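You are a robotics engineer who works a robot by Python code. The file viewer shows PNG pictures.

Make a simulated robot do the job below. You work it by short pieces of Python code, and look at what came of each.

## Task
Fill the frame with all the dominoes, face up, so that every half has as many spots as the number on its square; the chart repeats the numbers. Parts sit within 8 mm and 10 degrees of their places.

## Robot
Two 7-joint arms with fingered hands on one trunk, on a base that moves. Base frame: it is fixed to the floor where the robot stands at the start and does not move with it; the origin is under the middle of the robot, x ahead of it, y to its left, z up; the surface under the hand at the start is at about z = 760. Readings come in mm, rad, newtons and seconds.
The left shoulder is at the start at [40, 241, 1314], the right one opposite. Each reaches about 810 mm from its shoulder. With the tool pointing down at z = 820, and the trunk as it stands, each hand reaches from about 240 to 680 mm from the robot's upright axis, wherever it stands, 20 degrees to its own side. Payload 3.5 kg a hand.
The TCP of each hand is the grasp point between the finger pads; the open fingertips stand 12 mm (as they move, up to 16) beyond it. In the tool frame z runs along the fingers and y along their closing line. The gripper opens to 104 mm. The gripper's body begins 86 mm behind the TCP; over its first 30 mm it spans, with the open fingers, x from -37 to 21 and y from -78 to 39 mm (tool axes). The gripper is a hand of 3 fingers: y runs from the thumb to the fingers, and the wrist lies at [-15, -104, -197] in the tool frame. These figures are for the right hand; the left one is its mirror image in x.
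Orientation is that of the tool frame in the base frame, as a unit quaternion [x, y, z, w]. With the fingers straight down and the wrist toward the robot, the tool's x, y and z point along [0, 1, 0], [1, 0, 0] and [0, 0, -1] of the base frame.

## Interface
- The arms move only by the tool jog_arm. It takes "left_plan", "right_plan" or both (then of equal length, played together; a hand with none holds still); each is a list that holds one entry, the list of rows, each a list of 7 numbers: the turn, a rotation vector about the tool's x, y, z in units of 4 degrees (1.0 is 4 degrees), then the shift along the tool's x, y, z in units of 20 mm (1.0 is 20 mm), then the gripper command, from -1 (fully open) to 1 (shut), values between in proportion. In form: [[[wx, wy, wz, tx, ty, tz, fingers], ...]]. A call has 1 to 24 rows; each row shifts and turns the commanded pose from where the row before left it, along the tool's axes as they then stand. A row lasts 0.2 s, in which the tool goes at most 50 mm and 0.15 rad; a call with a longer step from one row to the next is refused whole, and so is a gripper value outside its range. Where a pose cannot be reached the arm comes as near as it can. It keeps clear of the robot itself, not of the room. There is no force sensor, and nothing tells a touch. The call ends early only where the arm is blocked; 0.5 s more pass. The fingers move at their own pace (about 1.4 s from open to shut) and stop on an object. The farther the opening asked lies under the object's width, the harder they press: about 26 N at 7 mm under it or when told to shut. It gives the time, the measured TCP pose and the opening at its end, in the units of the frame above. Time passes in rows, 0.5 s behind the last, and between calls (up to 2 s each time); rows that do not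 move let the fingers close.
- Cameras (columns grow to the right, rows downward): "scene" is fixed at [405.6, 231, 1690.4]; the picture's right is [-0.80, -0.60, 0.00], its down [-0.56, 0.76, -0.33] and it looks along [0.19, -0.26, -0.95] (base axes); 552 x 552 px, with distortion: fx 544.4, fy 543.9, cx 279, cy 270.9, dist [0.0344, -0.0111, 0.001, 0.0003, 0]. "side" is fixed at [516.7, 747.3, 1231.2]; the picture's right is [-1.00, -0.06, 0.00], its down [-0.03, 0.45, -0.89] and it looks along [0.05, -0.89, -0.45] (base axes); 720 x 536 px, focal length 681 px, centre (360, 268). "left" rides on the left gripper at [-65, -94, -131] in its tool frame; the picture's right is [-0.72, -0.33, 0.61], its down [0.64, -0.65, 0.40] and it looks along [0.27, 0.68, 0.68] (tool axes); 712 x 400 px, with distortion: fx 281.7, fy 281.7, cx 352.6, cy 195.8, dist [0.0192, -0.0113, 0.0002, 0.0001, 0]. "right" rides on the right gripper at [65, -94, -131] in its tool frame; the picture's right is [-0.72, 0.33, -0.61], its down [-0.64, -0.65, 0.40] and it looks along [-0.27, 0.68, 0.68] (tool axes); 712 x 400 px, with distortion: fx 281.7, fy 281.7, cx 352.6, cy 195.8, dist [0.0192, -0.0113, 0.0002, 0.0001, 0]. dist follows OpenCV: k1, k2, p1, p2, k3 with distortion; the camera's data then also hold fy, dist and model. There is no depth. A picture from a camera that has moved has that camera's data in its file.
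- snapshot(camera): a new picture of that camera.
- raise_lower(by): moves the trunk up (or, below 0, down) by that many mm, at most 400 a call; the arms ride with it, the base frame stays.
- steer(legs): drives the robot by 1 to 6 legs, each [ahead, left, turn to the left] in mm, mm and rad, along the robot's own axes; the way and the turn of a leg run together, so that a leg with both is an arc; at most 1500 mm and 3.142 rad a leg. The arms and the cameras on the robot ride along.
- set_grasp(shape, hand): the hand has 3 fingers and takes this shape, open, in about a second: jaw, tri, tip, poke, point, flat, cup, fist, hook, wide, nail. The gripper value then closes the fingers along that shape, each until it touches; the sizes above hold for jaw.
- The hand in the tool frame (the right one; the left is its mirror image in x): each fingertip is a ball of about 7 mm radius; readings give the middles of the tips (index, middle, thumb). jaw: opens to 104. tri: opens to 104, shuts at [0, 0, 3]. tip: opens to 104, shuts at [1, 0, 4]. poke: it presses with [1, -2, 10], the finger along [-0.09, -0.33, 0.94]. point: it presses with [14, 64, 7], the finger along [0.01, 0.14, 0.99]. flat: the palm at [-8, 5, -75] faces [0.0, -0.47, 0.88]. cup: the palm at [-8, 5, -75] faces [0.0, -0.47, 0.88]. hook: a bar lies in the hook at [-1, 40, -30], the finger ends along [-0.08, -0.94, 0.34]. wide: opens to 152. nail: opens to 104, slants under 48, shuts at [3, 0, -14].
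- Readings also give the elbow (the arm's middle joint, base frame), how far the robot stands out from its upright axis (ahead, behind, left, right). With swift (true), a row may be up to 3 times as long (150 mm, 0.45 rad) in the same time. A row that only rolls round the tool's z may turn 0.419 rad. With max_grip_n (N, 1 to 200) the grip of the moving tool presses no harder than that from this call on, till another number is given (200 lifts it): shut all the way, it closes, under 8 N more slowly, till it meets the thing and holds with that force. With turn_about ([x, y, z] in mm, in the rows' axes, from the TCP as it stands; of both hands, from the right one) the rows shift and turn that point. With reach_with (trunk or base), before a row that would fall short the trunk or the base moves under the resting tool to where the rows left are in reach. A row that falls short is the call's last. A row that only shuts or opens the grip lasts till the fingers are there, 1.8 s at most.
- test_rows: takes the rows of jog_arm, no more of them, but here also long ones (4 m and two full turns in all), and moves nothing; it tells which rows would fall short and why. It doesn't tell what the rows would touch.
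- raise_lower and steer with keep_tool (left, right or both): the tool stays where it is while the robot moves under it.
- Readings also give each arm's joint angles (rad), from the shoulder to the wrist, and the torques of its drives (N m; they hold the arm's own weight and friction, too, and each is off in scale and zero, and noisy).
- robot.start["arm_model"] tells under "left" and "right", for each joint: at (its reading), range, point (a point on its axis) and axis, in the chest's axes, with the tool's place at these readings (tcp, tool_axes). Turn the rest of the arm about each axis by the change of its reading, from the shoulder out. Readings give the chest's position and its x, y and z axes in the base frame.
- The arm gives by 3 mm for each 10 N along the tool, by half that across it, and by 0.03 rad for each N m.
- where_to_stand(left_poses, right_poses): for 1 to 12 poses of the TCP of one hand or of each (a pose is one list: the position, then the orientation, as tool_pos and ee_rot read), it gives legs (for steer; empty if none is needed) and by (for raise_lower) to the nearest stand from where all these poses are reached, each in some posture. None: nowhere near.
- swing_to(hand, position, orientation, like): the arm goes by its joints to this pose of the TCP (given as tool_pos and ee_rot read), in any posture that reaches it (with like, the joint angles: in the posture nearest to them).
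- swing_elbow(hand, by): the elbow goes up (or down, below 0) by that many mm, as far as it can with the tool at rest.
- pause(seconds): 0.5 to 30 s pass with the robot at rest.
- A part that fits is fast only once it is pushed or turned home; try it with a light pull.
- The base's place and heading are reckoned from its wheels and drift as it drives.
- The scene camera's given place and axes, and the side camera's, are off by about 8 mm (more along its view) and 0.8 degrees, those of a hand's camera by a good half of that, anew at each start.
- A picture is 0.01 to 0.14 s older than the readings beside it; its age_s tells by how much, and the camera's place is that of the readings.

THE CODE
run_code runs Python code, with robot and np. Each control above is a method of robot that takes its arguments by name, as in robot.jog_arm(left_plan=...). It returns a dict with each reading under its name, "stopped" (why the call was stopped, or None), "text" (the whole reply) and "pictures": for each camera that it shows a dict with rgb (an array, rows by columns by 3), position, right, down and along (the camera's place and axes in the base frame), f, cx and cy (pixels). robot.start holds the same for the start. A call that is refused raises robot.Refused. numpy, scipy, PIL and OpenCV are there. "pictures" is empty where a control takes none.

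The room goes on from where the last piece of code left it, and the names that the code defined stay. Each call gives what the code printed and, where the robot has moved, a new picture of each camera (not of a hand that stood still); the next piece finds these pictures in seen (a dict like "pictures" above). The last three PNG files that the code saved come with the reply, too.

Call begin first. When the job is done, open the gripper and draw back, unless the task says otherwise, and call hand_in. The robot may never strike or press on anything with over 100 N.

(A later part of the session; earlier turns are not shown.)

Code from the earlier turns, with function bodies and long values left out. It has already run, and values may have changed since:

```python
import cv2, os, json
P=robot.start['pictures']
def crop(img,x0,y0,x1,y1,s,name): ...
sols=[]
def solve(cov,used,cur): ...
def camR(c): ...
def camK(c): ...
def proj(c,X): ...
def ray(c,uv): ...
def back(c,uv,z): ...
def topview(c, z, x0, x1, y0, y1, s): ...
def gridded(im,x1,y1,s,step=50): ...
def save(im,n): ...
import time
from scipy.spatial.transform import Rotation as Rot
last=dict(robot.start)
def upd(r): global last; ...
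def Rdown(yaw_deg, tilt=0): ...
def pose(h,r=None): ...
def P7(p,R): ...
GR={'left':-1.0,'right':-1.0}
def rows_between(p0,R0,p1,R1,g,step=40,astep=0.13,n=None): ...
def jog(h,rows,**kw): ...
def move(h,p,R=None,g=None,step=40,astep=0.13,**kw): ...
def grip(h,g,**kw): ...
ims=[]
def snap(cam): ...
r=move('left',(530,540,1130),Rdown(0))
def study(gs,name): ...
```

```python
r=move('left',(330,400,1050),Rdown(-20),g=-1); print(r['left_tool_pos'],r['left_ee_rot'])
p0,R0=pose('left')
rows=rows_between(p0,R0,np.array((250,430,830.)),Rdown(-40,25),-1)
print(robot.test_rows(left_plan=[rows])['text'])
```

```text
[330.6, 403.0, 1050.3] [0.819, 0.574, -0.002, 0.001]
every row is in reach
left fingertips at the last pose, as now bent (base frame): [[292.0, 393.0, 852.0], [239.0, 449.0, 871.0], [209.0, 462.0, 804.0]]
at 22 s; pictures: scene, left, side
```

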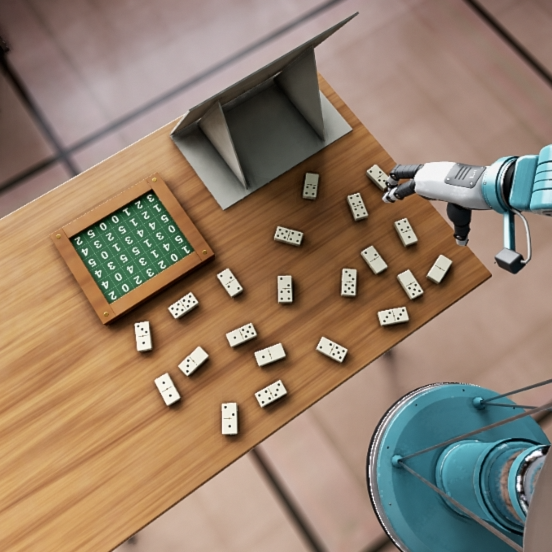

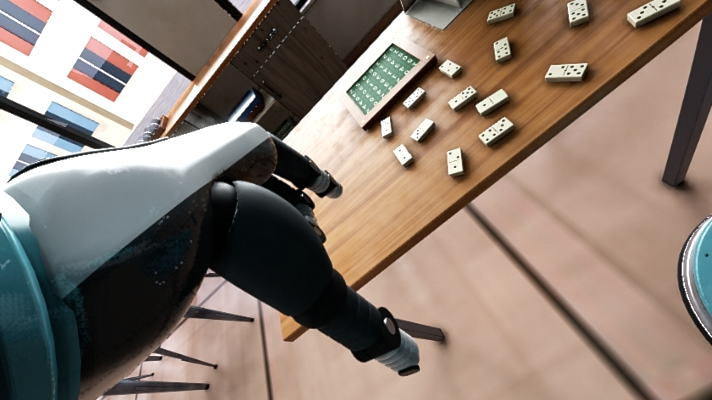

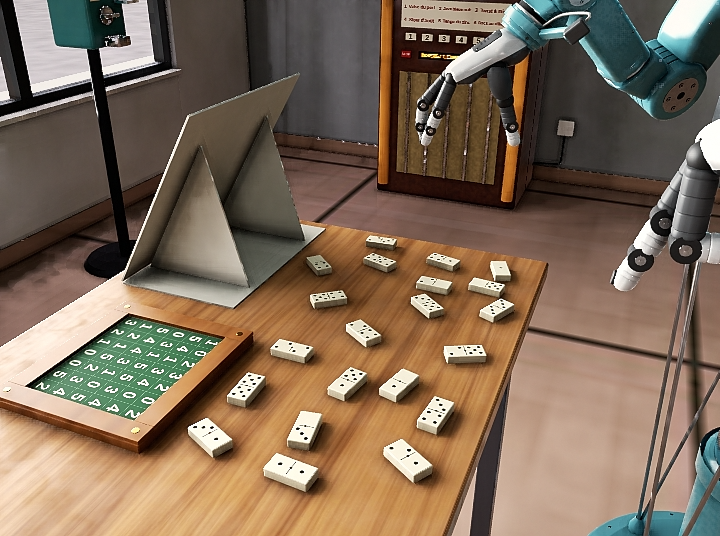

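```python
c=seen['left']; print(back(c,[(675,183),(442,338)],0).round())
c=seen['scene']; print(back(c,[(388,355),(132,543)],0).round()); print('rod',back(c,[(398,461),(479,402)],250).round())
print('table',back(c,[(492,277),(110,551),(318,72),(0,218)],755).round())
r=move('right',(330,-330,1150),Rdown(0))
r=move('left',(330,330,1150),Rdown(0))
for k in range(3):
    r=upd(robot.raise_lower(by=-100,keep_tool='both'))
    print(r['stopped'],r['chest position'],r['chest axes'],r['trunk travel left (down, up)'],r['left_tool_pos'],r['right_tool_pos'],r['left_elbow'],r['stands out'])
```

```text
[[ 328. -206.    0.]
 [ 617.  650.    0.]]
[[ 315. -216.    0.]
 [ 604.  649.    0.]]
rod [[ 166.   58.  250.]
 [  76. -187.  250.]]
table [[ 282. -247.  755.]
 [ 535.  490.  755.]
 [ 792. -426.  755.]
 [1078.  198.  755.]]
None [20.9, -0.2, 1311.2] [[0.9983, 0.0, -0.059], [0.0, 1.0, -0.0001], [0.059, 0.0001, 0.9983]] [-405.0, 349.0] [330.3, 354.0, 1116.7] [377.0, -252.2, 1077.3] [41.2, 484.1, 1133.2] [453.0, 240.0, 563.0, 455.0]
None [21.5, 0.5, 1307.7] [[0.9981, 0.0, -0.0612], [0.0, 1.0, 0.0], [0.0612, 0.0, 0.9981]] [-402.0, 353.0] [332.7, 355.3, 1114.9] [377.3, -252.8, 1077.9] [45.6, 488.5, 1133.2] [454.0, 240.0, 565.0, 455.0]
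None [21.6, 1.2, 1303.6] [[0.998, 0.0, -0.0627], [0.0, 1.0, 0.0], [0.0627, 0.0, 0.998]] [-398.0, 356.0] [332.2, 355.2, 1114.7] [376.8, -253.9, 1078.1] [47.9, 491.7, 1131.4] [454.0, 240.0, 567.0, 459.0]
at 27 s; pictures: scene, right, left, side
```

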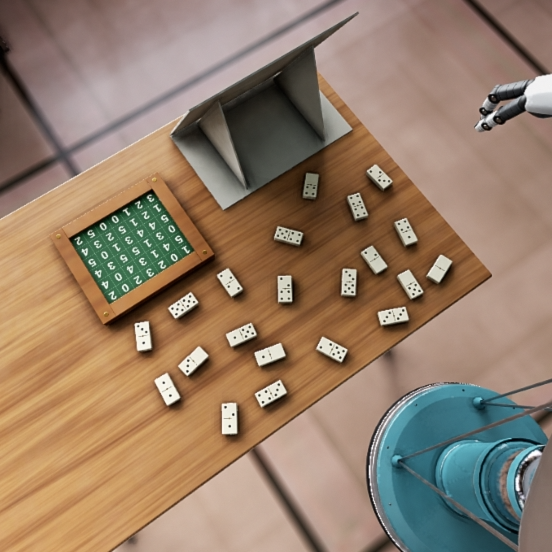

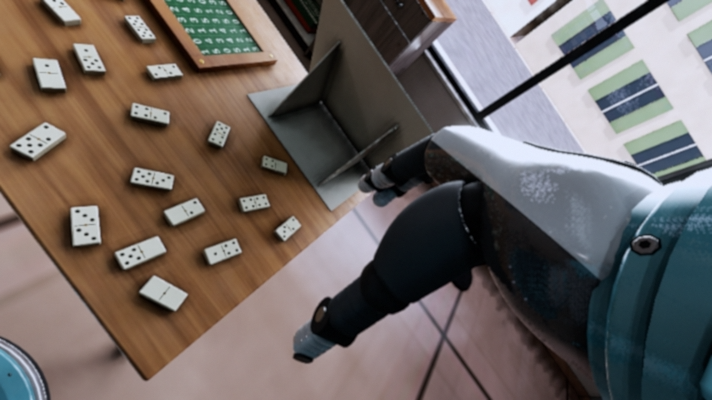

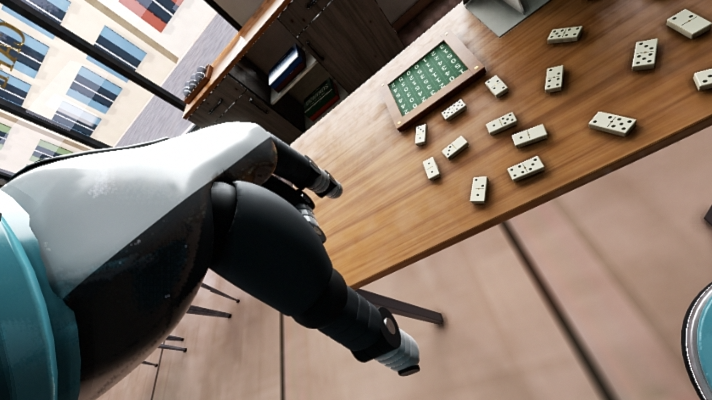

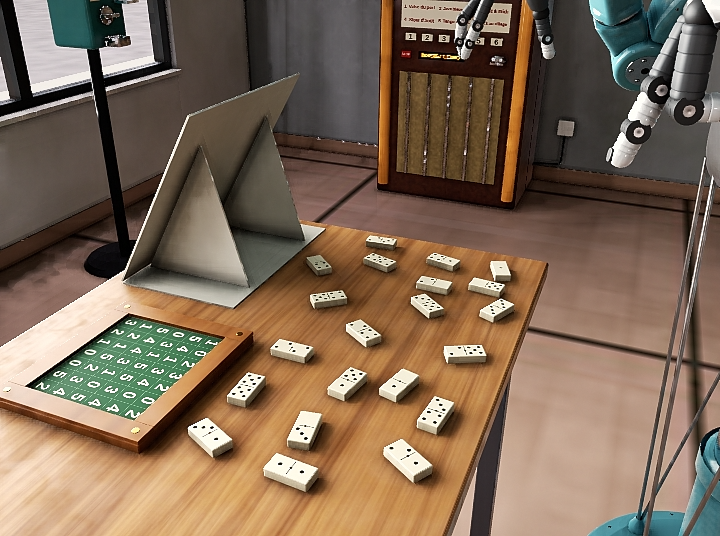

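```python
print(last['text'])
AM=robot.start['arm_model']
def chest(r=None):
    r=r or last; return np.array(r['chest position'],float),np.array(r['chest axes'],float).T
def fk(h,q):
    m=AM[h]; R=np.eye(3); t=np.zeros(3); pts=[];axs=[]
    for i in range(7):
        a=np.array(m['axis'][i]); a=a/np.linalg.norm(a); p=np.array(m['point'][i])
        pts.append(R@p+t); axs.append(R@a)
        Ri=Rot.from_rotvec(a*(q[i]-m['at'][i])).as_matrix()
        t=R@(p-Ri@p)+t; R=R@Ri
    return R@np.array(m['tcp'])+t, R@np.array(m['tool_axes']).T, np.array(pts), np.array(axs)
for h in('left','right'):
    cp,cR=chest(); p,R,_,_=fk(h,last[h+'_joint angles']); print(h,cp+cR@p,last[h+'_tool_pos'],Rot.from_matrix(cR@R).as_quat(),last[h+'_ee_rot'])
r=move('right',(480,-300,1080),Rdown(0)); print(r['right_tool_pos'],r['right_ee_rot'])
r=move('left',(480,330,1080),Rdown(0)); print(r['left_tool_pos'],r['left_ee_rot'])
for k in range(2):
    r=upd(robot.raise_lower(by=-90))
    print(r['stopped'],r['chest position'],r['chest axes'],r['trunk travel left (down, up)'],r['left_tool_pos'],r['right_tool_pos'],r['left_elbow'],r['stands out'])
```

```text
time: 26.9
left_tool_pos: [332.2, 355.2, 1114.7]
left_ee_rot: [0.749, 0.662, -0.001, -0.002]
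left_gripper_width: 98.5
left_shape: tip
left_fingertips: [[-0.3, 57.5, 2.8], [9.1, -3.6, -47.3], [0.3, -60.3, 1.3]]
left_joint angles: [-0.049, 0.925, 0.539, 2.513, 1.112, -1.726, 0.403]
left_joint torques: [3.96, 7.41, 2.93, 1.31, -0.36, 0.68, 0.03]
left_elbow: [47.9, 491.7, 1131.4]
right_tool_pos: [376.8, -253.9, 1078.1]
right_ee_rot: [0.707, 0.707, -0.003, -0.004]
right_gripper_width: 103.7
right_shape: jaw
right_fingertips: [[6.1, 58.6, 3.1], [-10.7, 59.7, 4.0], [0.2, -59.1, 1.5]]
right_joint angles: [0.36, 0.529, -0.101, 2.508, 0.513, -2.019, 0.534]
right_joint torques: [5.8, 3.48, 1.75, 1.91, -0.37, 0.7, 0.05]
right_elbow: [146.3, -389.1, 1061.9]
right hand out of reach, approached as far as the arm can: row 1
trunk travel left (down, up): [-398.0, 356.0]
robot x, y, heading: [0.3, 0.5, 0.0]
stands out: [454.0, 240.0, 567.0, 459.0]
chest position: [21.6, 1.2, 1303.6]
chest axes: [[0.998, 0.0, -0.0627], [0.0, 1.0, 0.0], [0.0627, 0.0, 0.998]]
left [ 330.24986306  355.81330774 1116.16033768] [332.2, 355.2, 1114.7] [ 7.49174363e-01  6.62368816e-01  3.90613806e-05 -2.30750837e-03] [0.749, 0.662, -0.001, -0.002]
right [ 376.6651095  -252.50143656 1078.67458751] [376.8, -253.9, 1078.1] [ 0.7065812   0.70760396 -0.00398084 -0.00487772] [0.707, 0.707, -0.003, -0.004]
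[481.1, -298.9, 1079.2] [0.708, 0.706, -0.001, -0.001]
[479.3, 331.8, 1081.0] [0.707, 0.707, -0.002, -0.001]
None [42.3, 0.3, 1214.0] [[0.9927, 0.0, -0.1204], [0.0, 1.0, 0.0], [0.1204, 0.0, 0.9927]] [-308.0, 446.0] [478.9, 329.1, 990.9] [480.1, -299.1, 990.4] [169.6, 474.7, 1052.0] [557.0, 240.0, 553.0, 519.0]
None [72.6, -0.4, 1124.9] [[0.9794, 0.0, -0.2017], [0.0, 1.0, 0.0], [0.2017, 0.0, 0.9794]] [-218.0, 536.0] [478.5, 328.6, 899.7] [481.1, -299.9, 900.5] [173.5, 492.0, 972.8] [557.0, 240.0, 570.0, 536.0]
at 33 s; pictures: scene, right, left, side
```

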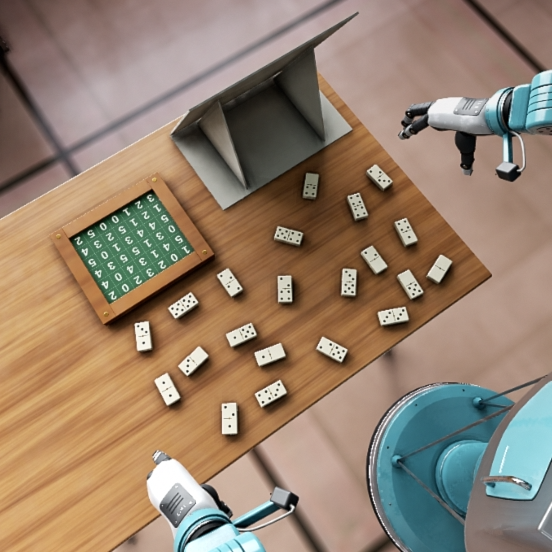

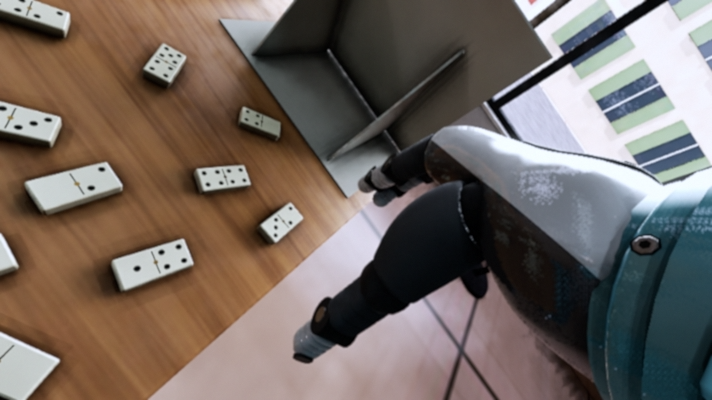

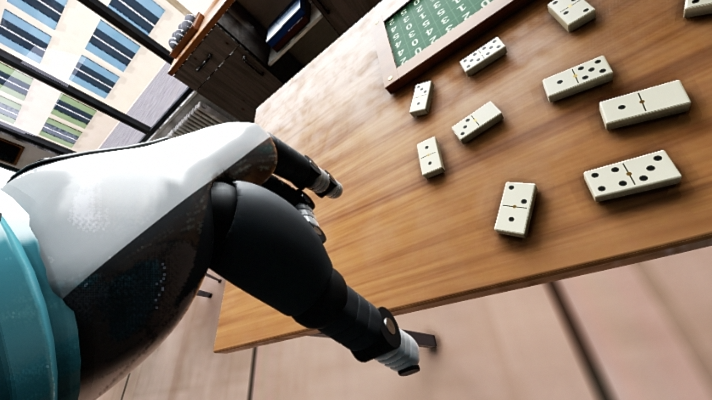

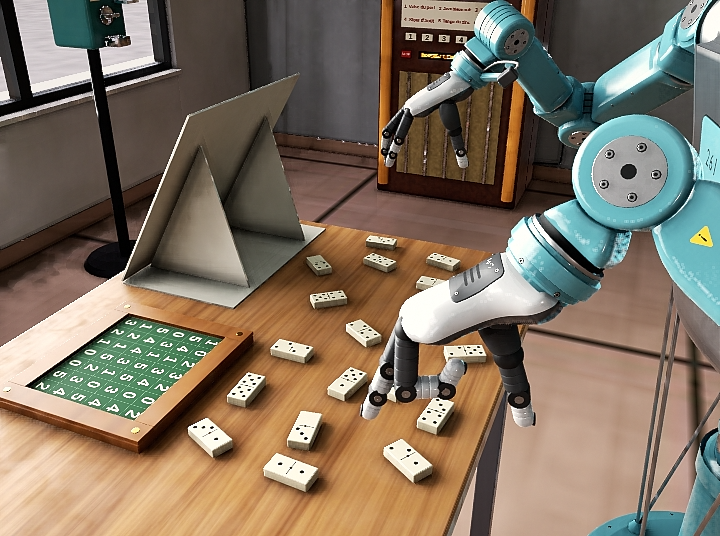

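```python
SC0=seen['scene']
s=3; X1,Y1=1000,350
tv=topview(SC0,765,300,X1,-350,Y1,s)
hsv=cv2.cvtColor(tv,cv2.COLOR_RGB2HSV)
m=((hsv[...,1]<70)&(hsv[...,2]>85)).astype(np.uint8)
m=cv2.morphologyEx(m,cv2.MORPH_CLOSE,np.ones((5,5),np.uint8))
cs,_=cv2.findContours(m,cv2.RETR_EXTERNAL,cv2.CHAIN_APPROX_NONE)
D0=[];tiles=[]
for c in cs:
    (u,v),(w,h),a=cv2.minAreaRect(c)
    if 18*s<min(w,h)<32*s and 42*s<max(w,h)<56*s:
        if w<h: a+=90
        d=np.array([-np.sin(np.radians(a)),-np.cos(np.radians(a))])
        th=np.degrees(np.arctan2(d[1],d[0]))
        D0.append((X1-v/s,Y1-u/s,th)); print(len(D0)-1,np.round(D0[-1],1),round(max(w,h)/s,1),round(min(w,h)/s,1))
        M=cv2.getRotationMatrix2D((u,v),a,1); M[:,2]+=np.array([100-u,60-v])
        t=cv2.warpAffine(tv,M,(200,120)); cv2.putText(t,str(len(D0)-1),(2,16),0,0.6,(0,255,255),2); tiles.append(t)
while len(tiles)%5: tiles.append(np.zeros_like(tiles[0]))
save(np.vstack([np.hstack(tiles[i:i+5]) for i in range(0,len(tiles),5)]),'a.png')
```

```text
0 [ 367.5 -200.2   91.4] 51.2 25.9
1 [ 387.   -76.5 -132.7] 51.4 26.4
2 [ 394.3 -143.8  153.7] 50.4 27.6
3 [ 439.2   35.8 -172.1] 50.0 26.2
4 [ 454.8 -225.3  147.5] 50.9 27.0
5 [ 471.7 -144.4  159.1] 50.7 27.8
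6 [ 478.7  156.8 -114.9] 49.6 25.7
7 [483.8 -82.1 122. ] 50.4 26.5
8 [508.9 229.3 129.2] 50.4 26.2
9 [ 519.   105.8 -123. ] 50.0 26.4
10 [ 555.5 -215.3  143.7] 51.2 26.9
11 [ 556.1 -291.6  165.5] 50.4 26.7
12 [568.2  -3.7 128.2] 50.1 25.8
13 [ 579.1  107.8 -118.1] 49.8 26.1
14 [617. 192. -98.] 49.5 26.2
15 [621.7 254.  157.9] 50.4 26.0
16 [ 623.4  -90.2 -159.1] 50.2 26.8
17 [ 650.2 -198.2  119.2] 52.2 24.9
18 [654.4  45.1 161.1] 50.6 26.4
19 [ 693.4  127.2 -106.7] 49.9 26.5
20 [713.9 210.3 137.8] 51.7 25.7
at 33 s; pictures: a.png
```

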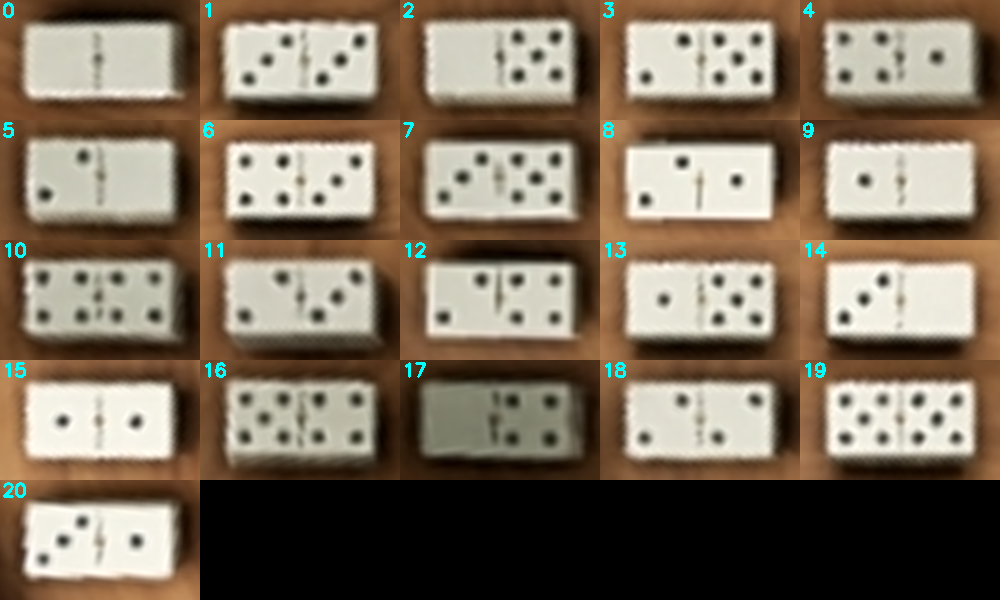

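```python
IDS=[(0,0),(3,3),(0,5),(2,5),(4,1),(2,0),(4,3),(3,5),(2,1),(1,0),(4,4),(2,3),(2,4),(1,5),(3,0),(1,1),(5,4),(0,4),(2,2),(5,5),(3,1)]
assert len({tuple(sorted(i)) for i in IDS})==21
def ik(h,pc,Rc,q0,it=60,marg=0.06):
    lo,hi=np.array(AM[h]['range']).T; lo=lo+marg; hi=hi-marg; lo[3]=0.35
    q=np.clip(np.array(q0,float),lo,hi)
    for _ in range(it):
        p,R,pts,axs=fk(h,q)
        e=np.r_[(pc-p)/200,Rot.from_matrix(Rc@R.T).as_rotvec()]
        if np.linalg.norm(e)<2e-3: return q,pts
        J=np.vstack([np.cross(axs,p-pts).T/200,axs.T])
        w=np.ones(7)
        for k in range(2):
            Jw=J*w; dq=w*(Jw.T@np.linalg.solve(Jw@Jw.T+0.004*np.eye(6),e))
            w=np.where(((q<=lo)&(dq<0))|((q>=hi)&(dq>0)),0,w)
        q=np.clip(q+dq*min(1,0.4/np.abs(dq).max()),lo,hi)
    return None,None
cp0,cR0=chest()
def reach(stand,p,yaw):
    Rb=Rot.from_euler('z',stand[2],degrees=True).as_matrix(); cR=Rb@cR0; cp=Rb@cp0+[stand[0],stand[1],0]
    pc=cR.T@(np.array(p)-cp); Rc=cR.T@Rdown(yaw).as_matrix()
    for q0 in([0.5,0.9,0.6,1.8,0.8,-1.4,0],[1.0,0.5,-0.6,1.5,0,-1,0]):
        q,pts=ik('left',pc,Rc,q0,30)
        if q is not None:
            ok=all(np.hypot(x[0]/170,x[1]/215)>1 for x in(pts[3],pts[5],(pts[3]+pts[5])/2))
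            if ok: return True
    return False
t0=time.time()
yaws=list(range(-197,104,30)); print(yaws)
for stand in[(160,40,-17),(170,70,-45),(190,120,-62),(200,170,-75)]:
    print(stand,'edge dist',353-stand[0]*.956+stand[1]*.292)
    for p in[(925,145),(880,10),(760,45),(800,185),(714,210),(509,229),(479,157),(439,36),(367,-200),(556,-291),(650,-198)]:
        print('  ',p,''.join('#' if reach(stand,p+(775,),y) else '.' for y in yaws))
print(time.time()-t0)
```

```text
[-197, -167, -137, -107, -77, -47, -17, 13, 43, 73, 103]
(160, 40, -17) edge dist 211.72000000000003
   (925, 145) .....####..
   (880, 10) .....####..
   (760, 45) ..########.
   (800, 185) ...########
   (714, 210) ##########.
   (509, 229) #####......
   (479, 157) ####.......
   (439, 36) ###........
   (367, -200) .####......
   (556, -291) ...###.....
   (650, -198) ...#####...
(170, 70, -45) edge dist 210.92000000000002
   (925, 145) ....#######
   (880, 10) ...########
   (760, 45) ###########
   (800, 185) ###########
   (714, 210) ###########
   (509, 229) .###.......
   (479, 157) ...........
   (439, 36) #..........
   (367, -200) #######....
   (556, -291) .######.#..
   (650, -198) ########...
(190, 120, -62) edge dist 206.4
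   (925, 145) ...########
   (880, 10) ###########
   (760, 45) ###########
   (800, 185) ###########
   (714, 210) #######..##
   (509, 229) ..##.......
   (479, 157) ...........
   (439, 36) ..........#
   (367, -200) #######...#
   (556, -291) #######...#
   (650, -198) ########..#
(200, 170, -75) edge dist 211.44
   (925, 145) ..#########
   (880, 10) ###########
   (760, 45) ###########
   (800, 185) ###########
   (714, 210) ######...##
   (509, 229) ..#........
   (479, 157) ...........
   (439, 36) ..........#
   (367, -200) ######....#
   (556, -291) ########..#
   (650, -198) #########.#
13.984482049942017
at 33 s; pictures: none, as the robot has not moved
```

```python
def setch(x,z,pt):
    global cp0,cR0
    cp0=np.array([x,0,z]); cR0=Rot.from_euler('y',pt).as_matrix()
print(yaws)
for ch in[(42.3,1214,0.1207),(21.6,1304,0.0627)]:
  setch(*ch)
  for stand in[(170,70,-45),(190,100,-62),(185,100,-80)]:
    print(ch,stand,'edge dist',353-stand[0]*.956+stand[1]*.292,'leg',np.hypot(stand[0]-322,stand[1]+211))
    for p in[(925,145),(880,10),(760,45),(714,210),(620,254),(579,108),(509,229),(479,157),(439,36),(367,-200),(556,-291),(650,-198)]:
        print('  ',p,''.join('#' if reach(stand,p+(775,),y) else '.' for y in yaws))
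```

```text
[-197, -167, -137, -107, -77, -47, -17, 13, 43, 73, 103]
(42.3, 1214, 0.1207) (170, 70, -45) edge dist 210.92000000000002 leg 319.4761336938958
   (925, 145) .....#####.
   (880, 10) ....#####..
   (760, 45) ###########
   (714, 210) ###########
   (620, 254) ##########.
   (579, 108) #########..
   (509, 229) #######..#.
   (479, 157) #####......
   (439, 36) ####.#.....
   (367, -200) #####......
   (556, -291) ..######...
   (650, -198) ..#######..
(42.3, 1214, 0.1207) (190, 100, -62) edge dist 200.56 leg 337.85351855500926
   (925, 145) ....#######
   (880, 10) ...########
   (760, 45) ###########
   (714, 210) ###########
   (620, 254) ###########
   (579, 108) ######..#.#
   (509, 229) #######...#
   (479, 157) ####.#....#
   (439, 36) ###.......#
   (367, -200) ######....#
   (556, -291) .########..
   (650, -198) ###########
(42.3, 1214, 0.1207) (185, 100, -80) edge dist 205.34 leg 339.83819679370947
   (925, 145) ....#######
   (880, 10) ...########
   (760, 45) ###########
   (714, 210) ###########
   (620, 254) #####...###
   (579, 108) #####.#...#
   (509, 229) ###..##...#
   (479, 157) ###.###....
   (439, 36) ###.......#
   (367, -200) ######....#
   (556, -291) #########.#
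   (650, -198) ###########
(21.6, 1304, 0.0627) (170, 70, -45) edge dist 210.92000000000002 leg 319.4761336938958
   (925, 145) ......##...
   (880, 10) .....###...
   (760, 45) ...#######.
   (714, 210) ###########
   (620, 254) ###########
   (579, 108) #########..
   (509, 229) ##########.
   (479, 157) #########..
   (439, 36) ######.....
   (367, -200) #####..#...
   (556, -291) ...####....
   (650, -198) ...#####...
(21.6, 1304, 0.0627) (190, 100, -62) edge dist 200.56 leg 337.85351855500926
   (925, 145) .....#####.
   (880, 10) ....#####..
   (760, 45) ###########
   (714, 210) ###########
   (620, 254) ###########
   (579, 108) #########.#
   (509, 229) ###########
   (479, 157) #######...#
   (439, 36) #####.....#
   (367, -200) ######..#..
   (556, -291) ..######...
   (650, -198) ..#######..
(21.6, 1304, 0.0627) (185, 100, -80) edge dist 205.34 leg 339.83819679370947
   (925, 145) .....#####.
   (880, 10) ....######.
   (760, 45) ###########
   (714, 210) ###########
   (620, 254) ###########
   (579, 108) #########.#
   (509, 229) ###########
   (479, 157) #######...#
   (439, 36) #####.....#
   (367, -200) ######....#
   (556, -291) .########..
   (650, -198) ###########
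at 33 s; pictures: none, as the robot has not moved
```

```python
r=upd(robot.raise_lower(by=125)); print(r['chest position'],r['left_tool_pos'],r['right_tool_pos'])
r=move('left',(300,520,1000),Rdown(40)); print(r['left_tool_pos'],r['left_ee_rot'],r['left_elbow'])
r=move('right',(330,-380,950),Rdown(0)); print(r['right_tool_pos'],r['right_elbow'])
r=upd(robot.steer(legs=[[120,100,0],[0,0,-0.7]])); print(r['text'])
```

```text
[35.3, 0.7, 1246.6] [479.9, 328.9, 1023.9] [481.2, -298.8, 1024.7]
[299.6, 517.8, 1002.7] [0.421, 0.907, 0.002, 0.004] [-38.8, 468.6, 1065.2]
[331.6, -378.0, 950.9] [-33.7, -475.8, 1078.3]
time: 41.5
left_tool_pos: [685.0, 297.7, 1002.6]
left_ee_rot: [0.711, 0.703, 0.003, 0.003]
left_gripper_width: 98.6
left_shape: tip
left_fingertips: [[-0.3, 57.5, 2.8], [9.1, -3.6, -47.3], [0.3, -60.3, 1.3]]
left_joint angles: [-0.48, 0.775, 0.88, 2.365, 0.693, -1.614, 0.695]
left_joint torques: [1.45, 7.24, 3.94, 2.66, -0.41, 0.61, 0.07]
left_elbow: [397.5, 478.6, 1068.6]
right_tool_pos: [120.5, -403.3, 950.9]
right_ee_rot: [0.909, 0.417, 0.0, 0.001]
right_gripper_width: 103.7
right_shape: jaw
right_fingertips: [[6.1, 58.6, 3.1], [-10.7, 59.7, 4.0], [0.2, -59.1, 1.5]]
right_joint angles: [-0.504, 0.841, 0.52, 2.452, 0.785, -1.283, 0.389]
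right_joint torques: [1.31, 7.89, 3.14, 3.32, -0.29, 0.59, 0.1]
right_elbow: [-216.6, -237.0, 1074.6]
trunk travel left (down, up): [-343.0, 411.0]
robot x, y, heading: [122.2, 99.8, -0.714]
stands out: [407.0, 240.0, 567.0, 550.0]
chest position: [145.4, 78.3, 1248.7]
chest axes: [[0.7538, -0.6501, -0.0955], [0.6531, 0.7573, -0.0001], [0.0724, -0.0623, 0.9954]]
at 41 s; pictures: scene, right, left, side
```

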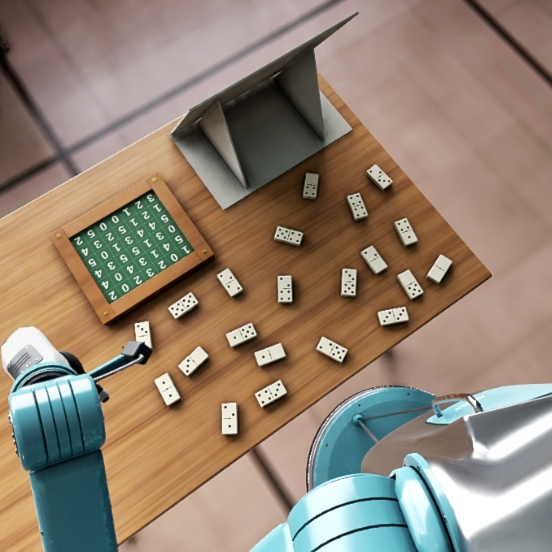

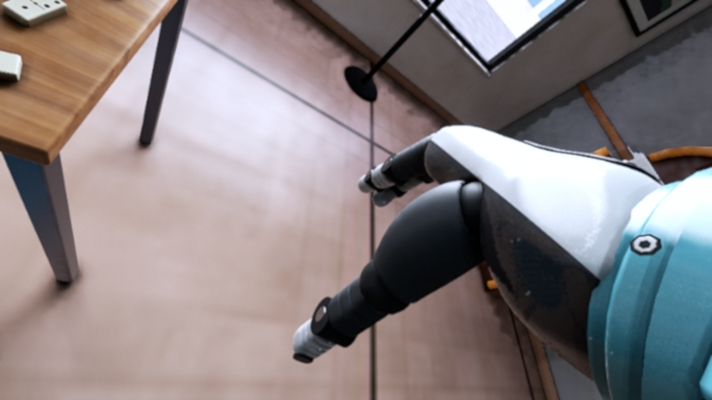

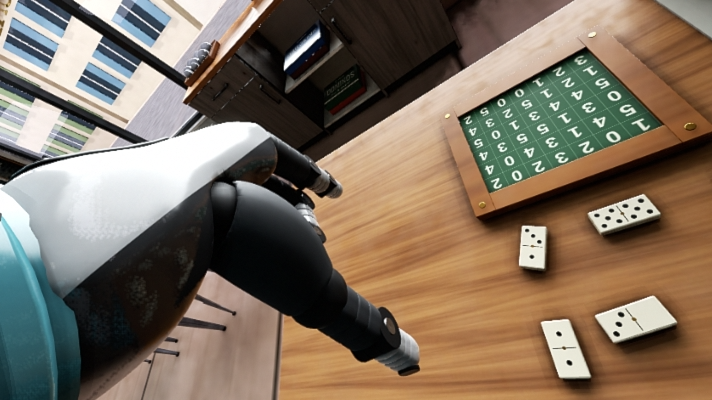

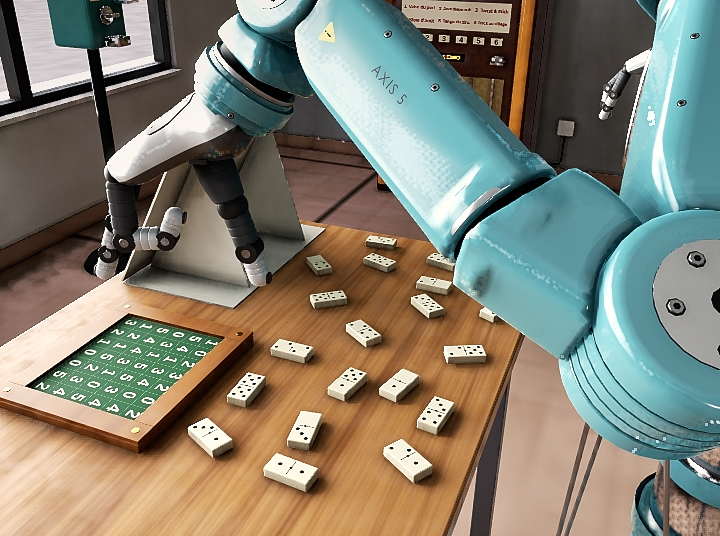

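```python
r=upd(robot.steer(legs=[[47.6,41.2,0],[0,0,-0.333]])); print(r['text'])
```

```text
time: 43.6
left_tool_pos: [780.5, 96.6, 1001.7]
left_ee_rot: [0.819, 0.573, 0.003, 0.003]
left_gripper_width: 98.6
left_shape: tip
left_fingertips: [[-0.3, 57.5, 2.8], [9.1, -3.6, -47.3], [0.3, -60.3, 1.3]]
left_joint angles: [-0.48, 0.775, 0.88, 2.365, 0.693, -1.616, 0.695]
left_joint torques: [1.25, 7.36, 3.9, 2.56, -0.39, 0.6, 0.05]
left_elbow: [567.3, 363.7, 1068.7]
right_tool_pos: [15.6, -373.9, 949.8]
right_ee_rot: [0.967, 0.256, 0.0, 0.0]
right_gripper_width: 103.7
right_shape: jaw
right_fingertips: [[6.1, 58.6, 3.1], [-10.7, 59.7, 4.0], [0.2, -59.1, 1.5]]
right_joint angles: [-0.504, 0.841, 0.52, 2.452, 0.785, -1.281, 0.389]
right_joint torques: [1.56, 7.79, 3.15, 2.8, -0.36, 0.59, 0.11]
right_elbow: [-250.4, -107.6, 1077.0]
trunk travel left (down, up): [-343.0, 411.0]
robot x, y, heading: [183.4, 100.2, -1.049]
stands out: [407.0, 240.0, 567.0, 550.0]
chest position: [198.2, 71.3, 1248.8]
chest axes: [[0.4924, -0.8651, -0.0955], [0.8691, 0.4947, -0.0002], [0.0474, -0.0829, 0.9954]]
at 44 s; pictures: scene, right, left, side
```

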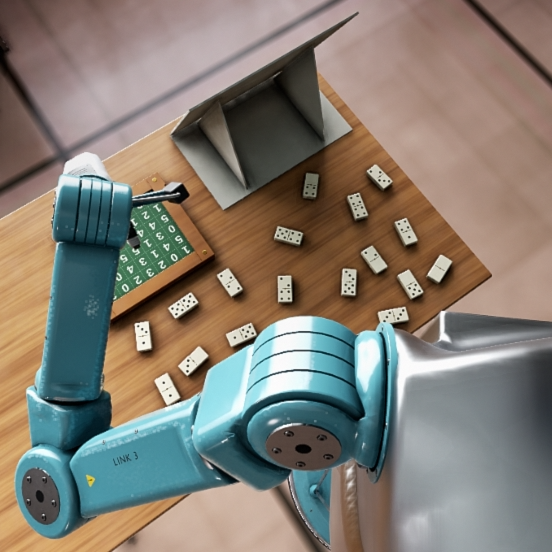

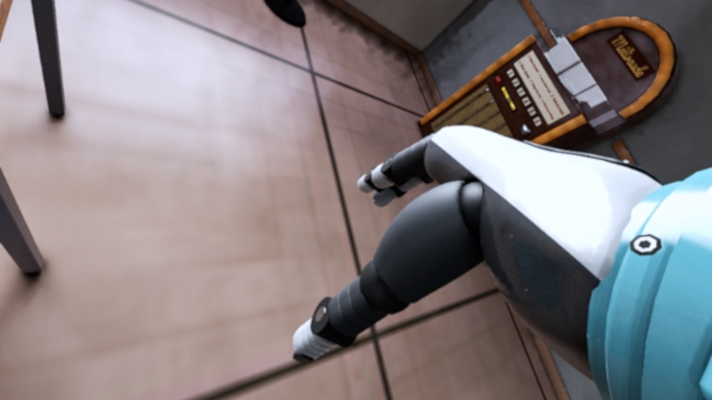

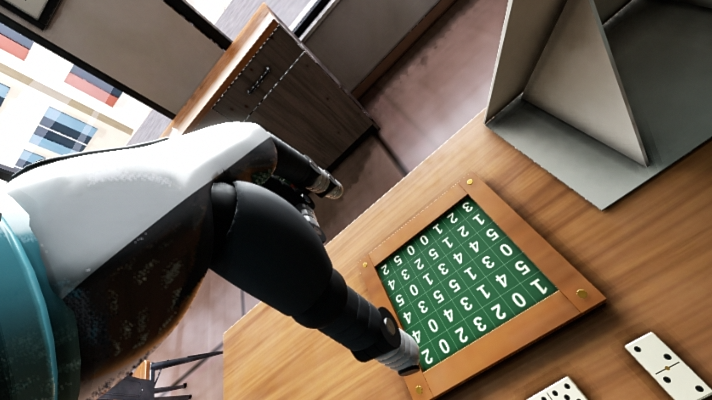

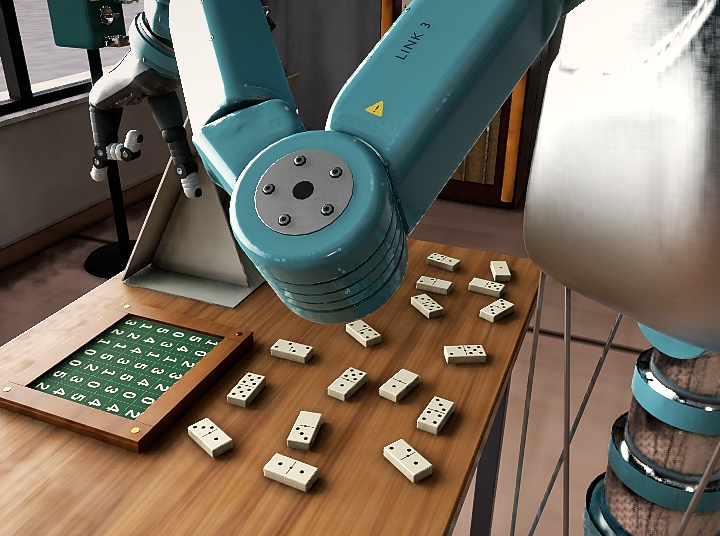

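```python
def tri(obs):
    A=np.zeros((3,3));b=np.zeros(3)
    for c,uv in obs:
        d=ray(c,uv)[0]; d/=np.linalg.norm(d); M=np.eye(3)-np.outer(d,d); A+=M; b+=M@c['position']
    return np.linalg.solve(A,b)
for a,b in[((187,110),(188,115)),((358,12),(299,73)),((171,136),(123,282)),((223,209),(235,307)),((352,129),(325,227)),((219,100),(201,143))]:
    print(tri([(P['scene'],a),(P['side'],b)]).round())
CAL=[]
def shot(lst=None):
    r=robot.snapshot(camera='left'); c=dict(r['pictures']['left'])
    c['tp']=np.array(r.get('left_tool_pos',last['left_tool_pos']),float); c['tq']=np.array(r.get('left_ee_rot',last['left_ee_rot']),float)
    if lst is not None: lst.append(c)
    return c
def err(p,R):
    p0,R0=pose('left'); return np.round(p0-p,1),np.round(np.degrees((R0*R.inv()).as_rotvec()),2)
for p,y in[((760,200,900),-17),((800,200,830),-17),((740,260,830),-50),((650,200,840),-17),((680,100,840),20),((620,120,840),-70),((560,20,840),-110)]:
    r=move('left',p,Rdown(y),g=-1); 
    if 'out of reach' in r['text']: print('REACH')
    e1=err(p,Rdown(y)); upd(robot.pause(seconds=0.5))
    print(p,y,e1,err(p,Rdown(y)),last['left_elbow'],last['chest position']); c=shot(CAL)
print(robot.snapshot(camera='left').keys())
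save(np.vstack([np.hstack([CAL[i]['rgb'],CAL[i+1]['rgb']]) for i in(0,2,4)]),'a.png')
```

```text
[ 783.  -71. 1023.]
[ 687. -368. 1016.]
[ 928. -127.  755.]
[746. -63. 755.]
[ 650. -355.  751.]
[ 790. -141.  966.]
(760, 200, 900) -17 (array([-1.3, -0.8, -1.6]), array([ 0.  ,  0.  , -0.09])) (array([-1.4, -1.1, -1.3]), array([ 0.  ,  0.  , -0.09])) [436.1, 401.2, 1052.1] [198.0, 71.1, 1248.8]
(800, 200, 830) -17 (array([0.9, 2. , 1. ]), array([ 0.  ,  0.  , -0.25])) (array([0.8, 2. , 1.2]), array([ 0.  ,  0.  , -0.09])) [459.1, 379.4, 1028.9] [198.0, 71.2, 1248.8]
(740, 260, 830) -50 (array([ 0. , -1.4,  0.6]), array([ 0.04, -0.11, -0.12])) (array([ 0.2, -1.4,  0.3]), array([-0.04,  0.11, -0.01])) [423.1, 430.4, 1089.9] [198.3, 71.7, 1250.5]
(650, 200, 840) -17 (array([ 1.3, -1.9,  0.9]), array([ 0.14, -0.18,  0.17])) (array([ 1.1, -1.5,  0.9]), array([ 0.07, -0.09,  0.01])) [298.4, 359.1, 1036.4] [198.6, 70.4, 1249.2]
(680, 100, 840) 20 (array([-0.6,  2.3,  0.6]), array([-0.25,  0.04,  0.36])) (array([-0.2,  2.1,  0.5]), array([-0.07, -0.09,  0.11])) [364.7, 246.9, 958.8] [198.6, 70.4, 1249.1]
(620, 120, 840) -70 (array([-1.6,  0.8, -1. ]), array([ 0.25, -0.07, -0.08])) (array([-1.5,  0.4, -0.8]), array([ 0.25, -0.07,  0.04])) [486.4, 450.8, 1151.5] [198.9, 71.4, 1252.2]
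(560, 20, 840) -110 (array([ 0.8, -0.7,  2.3]), array([0.06, 0.34, 0.08])) (array([ 1.3, -0.8,  2.2]), array([-0.05,  0.36,  0.19])) [600.0, 376.8, 1125.5] [198.7, 70.9, 1250.9]
dict_keys(['stopped', 'text', 'taken', 'pictures'])
at 59 s; pictures: scene, left, side, a.png
```

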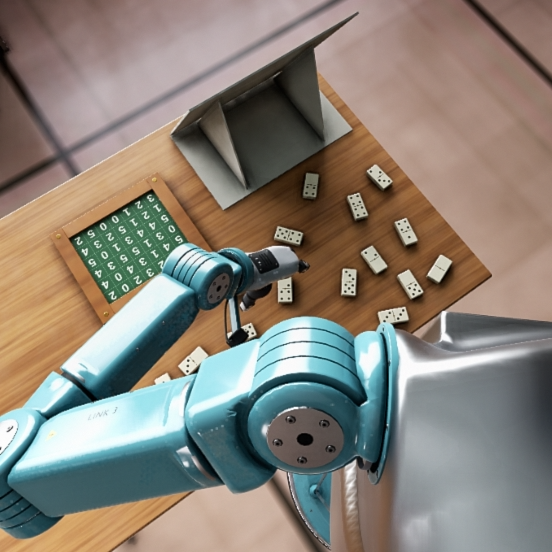

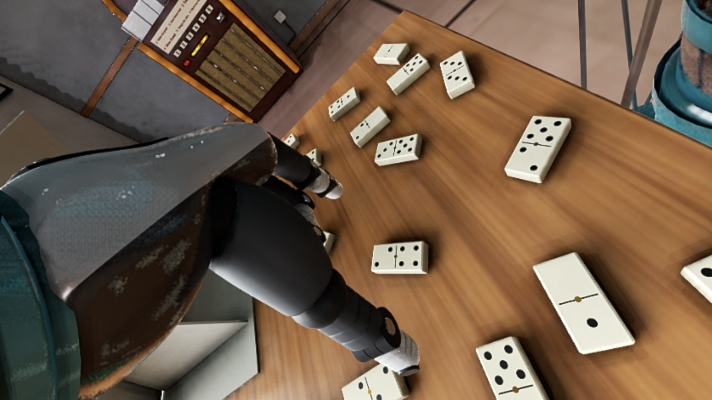

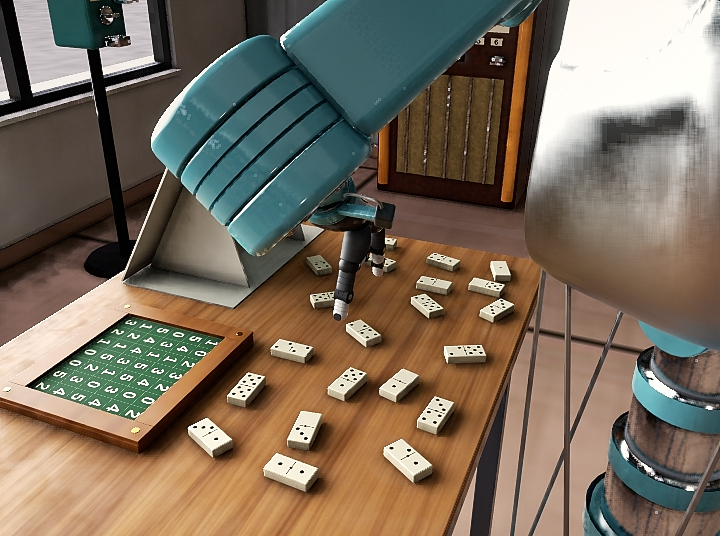

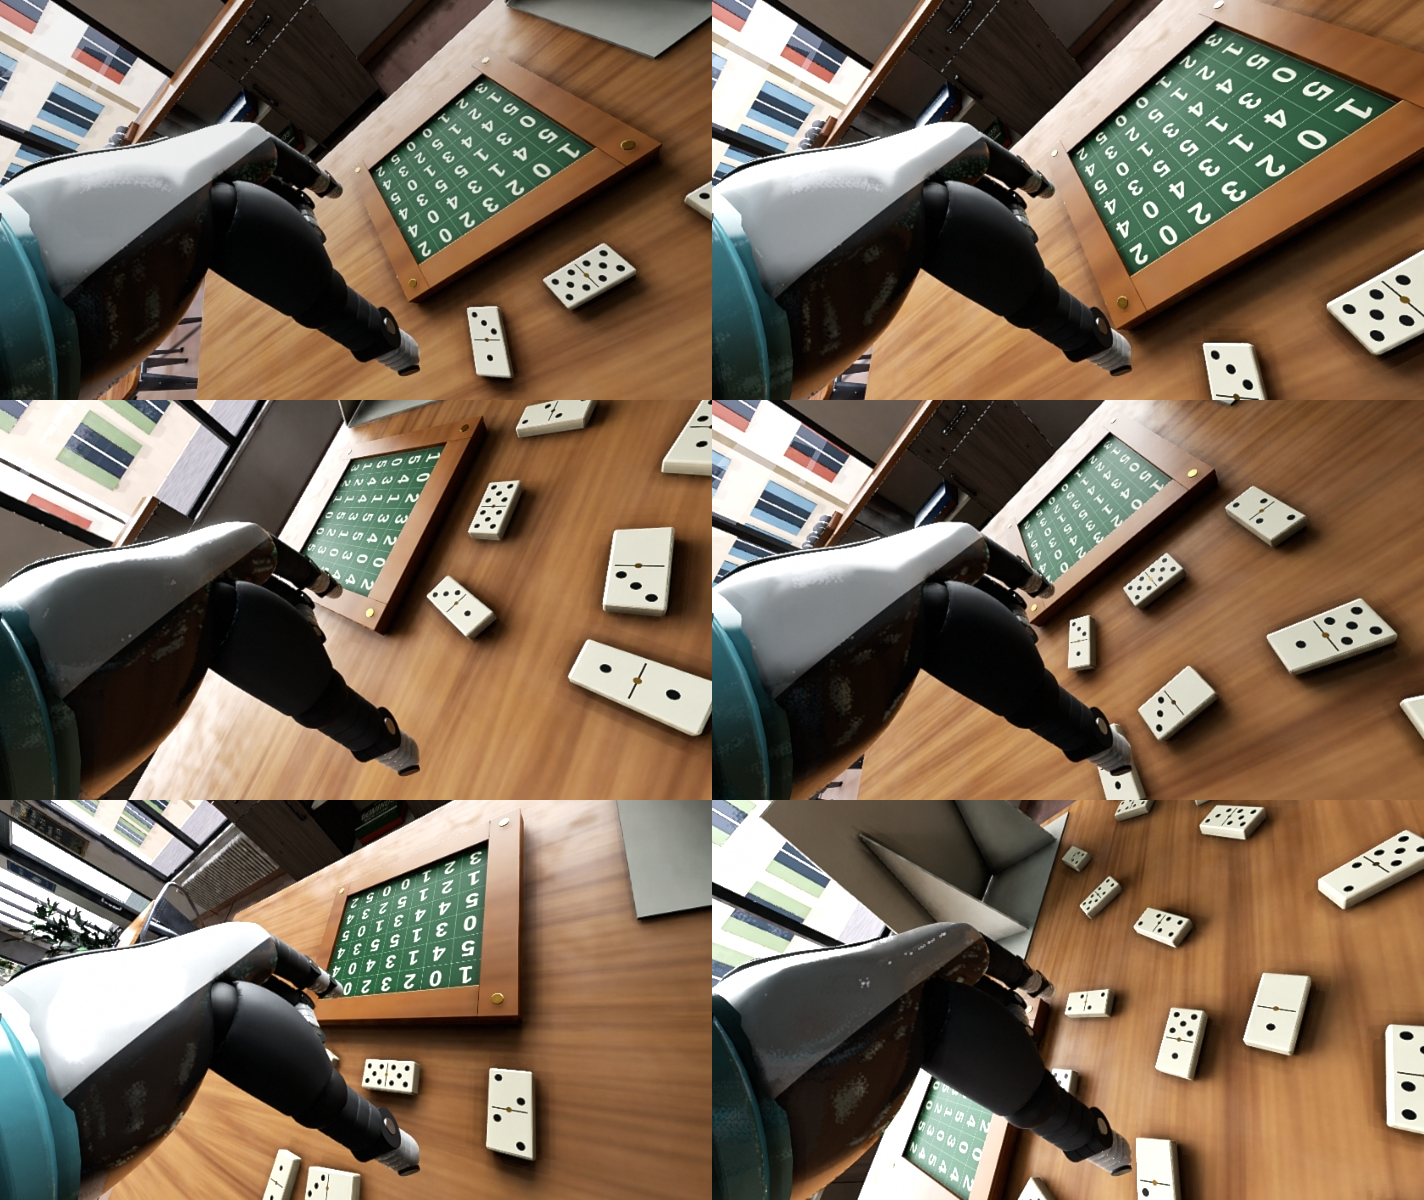

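```python
for p,y in[((500,-60,850),-110),((520,-40,850),-70),((600,60,830),-40),((680,150,820),-80),((780,120,830),-17),((860,170,830),-17),((850,200,830),-60),((800,130,850),25),((900,200,830),-30)]:
    r=move('left',p,Rdown(y),g=-1); 
    if 'out of reach' in r['text']: print('REACH')
    upd(robot.pause(seconds=0.5))
    print(p,y,err(p,Rdown(y)),last['left_elbow'],last['chest position']); c=shot(CAL)
save(np.vstack([np.hstack([CAL[i]['rgb'],CAL[i+1]['rgb']]) for i in(8,10,12,14)]),'a.png')
def Tdom(x,y,th,z):
    return np.array([x,y,z],float),Rot.from_euler('z',th,degrees=True).as_matrix()
def patch(c,T,hw,hh,s,interp=cv2.INTER_CUBIC):
    u=(np.arange(int(2*hw*s))+.5)/s-hw; v=hh-(np.arange(int(2*hh*s))+.5)/s
    U,V=np.meshgrid(u,v); X=T[0]+U[...,None]*T[1][:,0]+V[...,None]*T[1][:,1]
    uv=proj(c,X).astype(np.float32)
    return cv2.remap(c['rgb'],uv[...,0],uv[...,1],interp)
ims=[patch(CAL[i],Tdom(*D0[k],764),45,30,6) for i,k in[(0,19),(2,14),(3,13),(4,18),(5,9),(6,3)]]
save(np.vstack([np.hstack(ims[i:i+2]) for i in(0,2,4)]),'b.png')
```

```text
(500, -60, 850) -110 (array([-0.9,  1.5, -1.3]), array([-0.23,  0.04, -0.15])) [584.3, 312.6, 1040.5] [198.7, 70.8, 1250.9]
(520, -40, 850) -70 (array([ 0.3, -1.2, -0.6]), array([0.23, 0.04, 0.04])) [468.4, 335.1, 993.2] [199.6, 71.3, 1248.4]
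(600, 60, 830) -40 (array([-0.8, -1.5,  0.4]), array([-0.01, -0.26, -0.2 ])) [401.0, 388.3, 1033.1] [199.6, 71.3, 1248.4]
(680, 150, 820) -80 (array([ 0.7, -0.1,  1.3]), array([0. , 0. , 0.1])) [530.0, 443.5, 1168.8] [198.7, 70.8, 1247.7]
(780, 120, 830) -17 (array([-0.2,  1.7, -2.2]), array([-0.39,  0.14,  0.17])) [464.1, 337.8, 1001.1] [198.7, 70.1, 1249.1]
(860, 170, 830) -17 (array([-0.4, -0.9,  1.8]), array([ 0.39, -0.14, -0.15])) [517.7, 346.9, 1022.1] [198.7, 70.1, 1249.1]
(850, 200, 830) -60 (array([ 0.5, -1.1,  0.2]), array([-0.22, -0.06, -0.09])) [549.3, 383.4, 1073.5] [198.7, 70.1, 1249.1]
(800, 130, 850) 25 (array([ 0.4,  1.7, -0.3]), array([ 0.04, -0.16,  0.  ])) [483.9, 260.0, 965.4] [198.7, 70.1, 1249.1]
(900, 200, 830) -30 (array([ 1.5, -1.9, -2.6]), array([0.18, 0.37, 0.  ])) [559.1, 359.7, 1055.9] [199.2, 69.7, 1248.6]
at 79 s; pictures: scene, left, side, a.png, b.png
```

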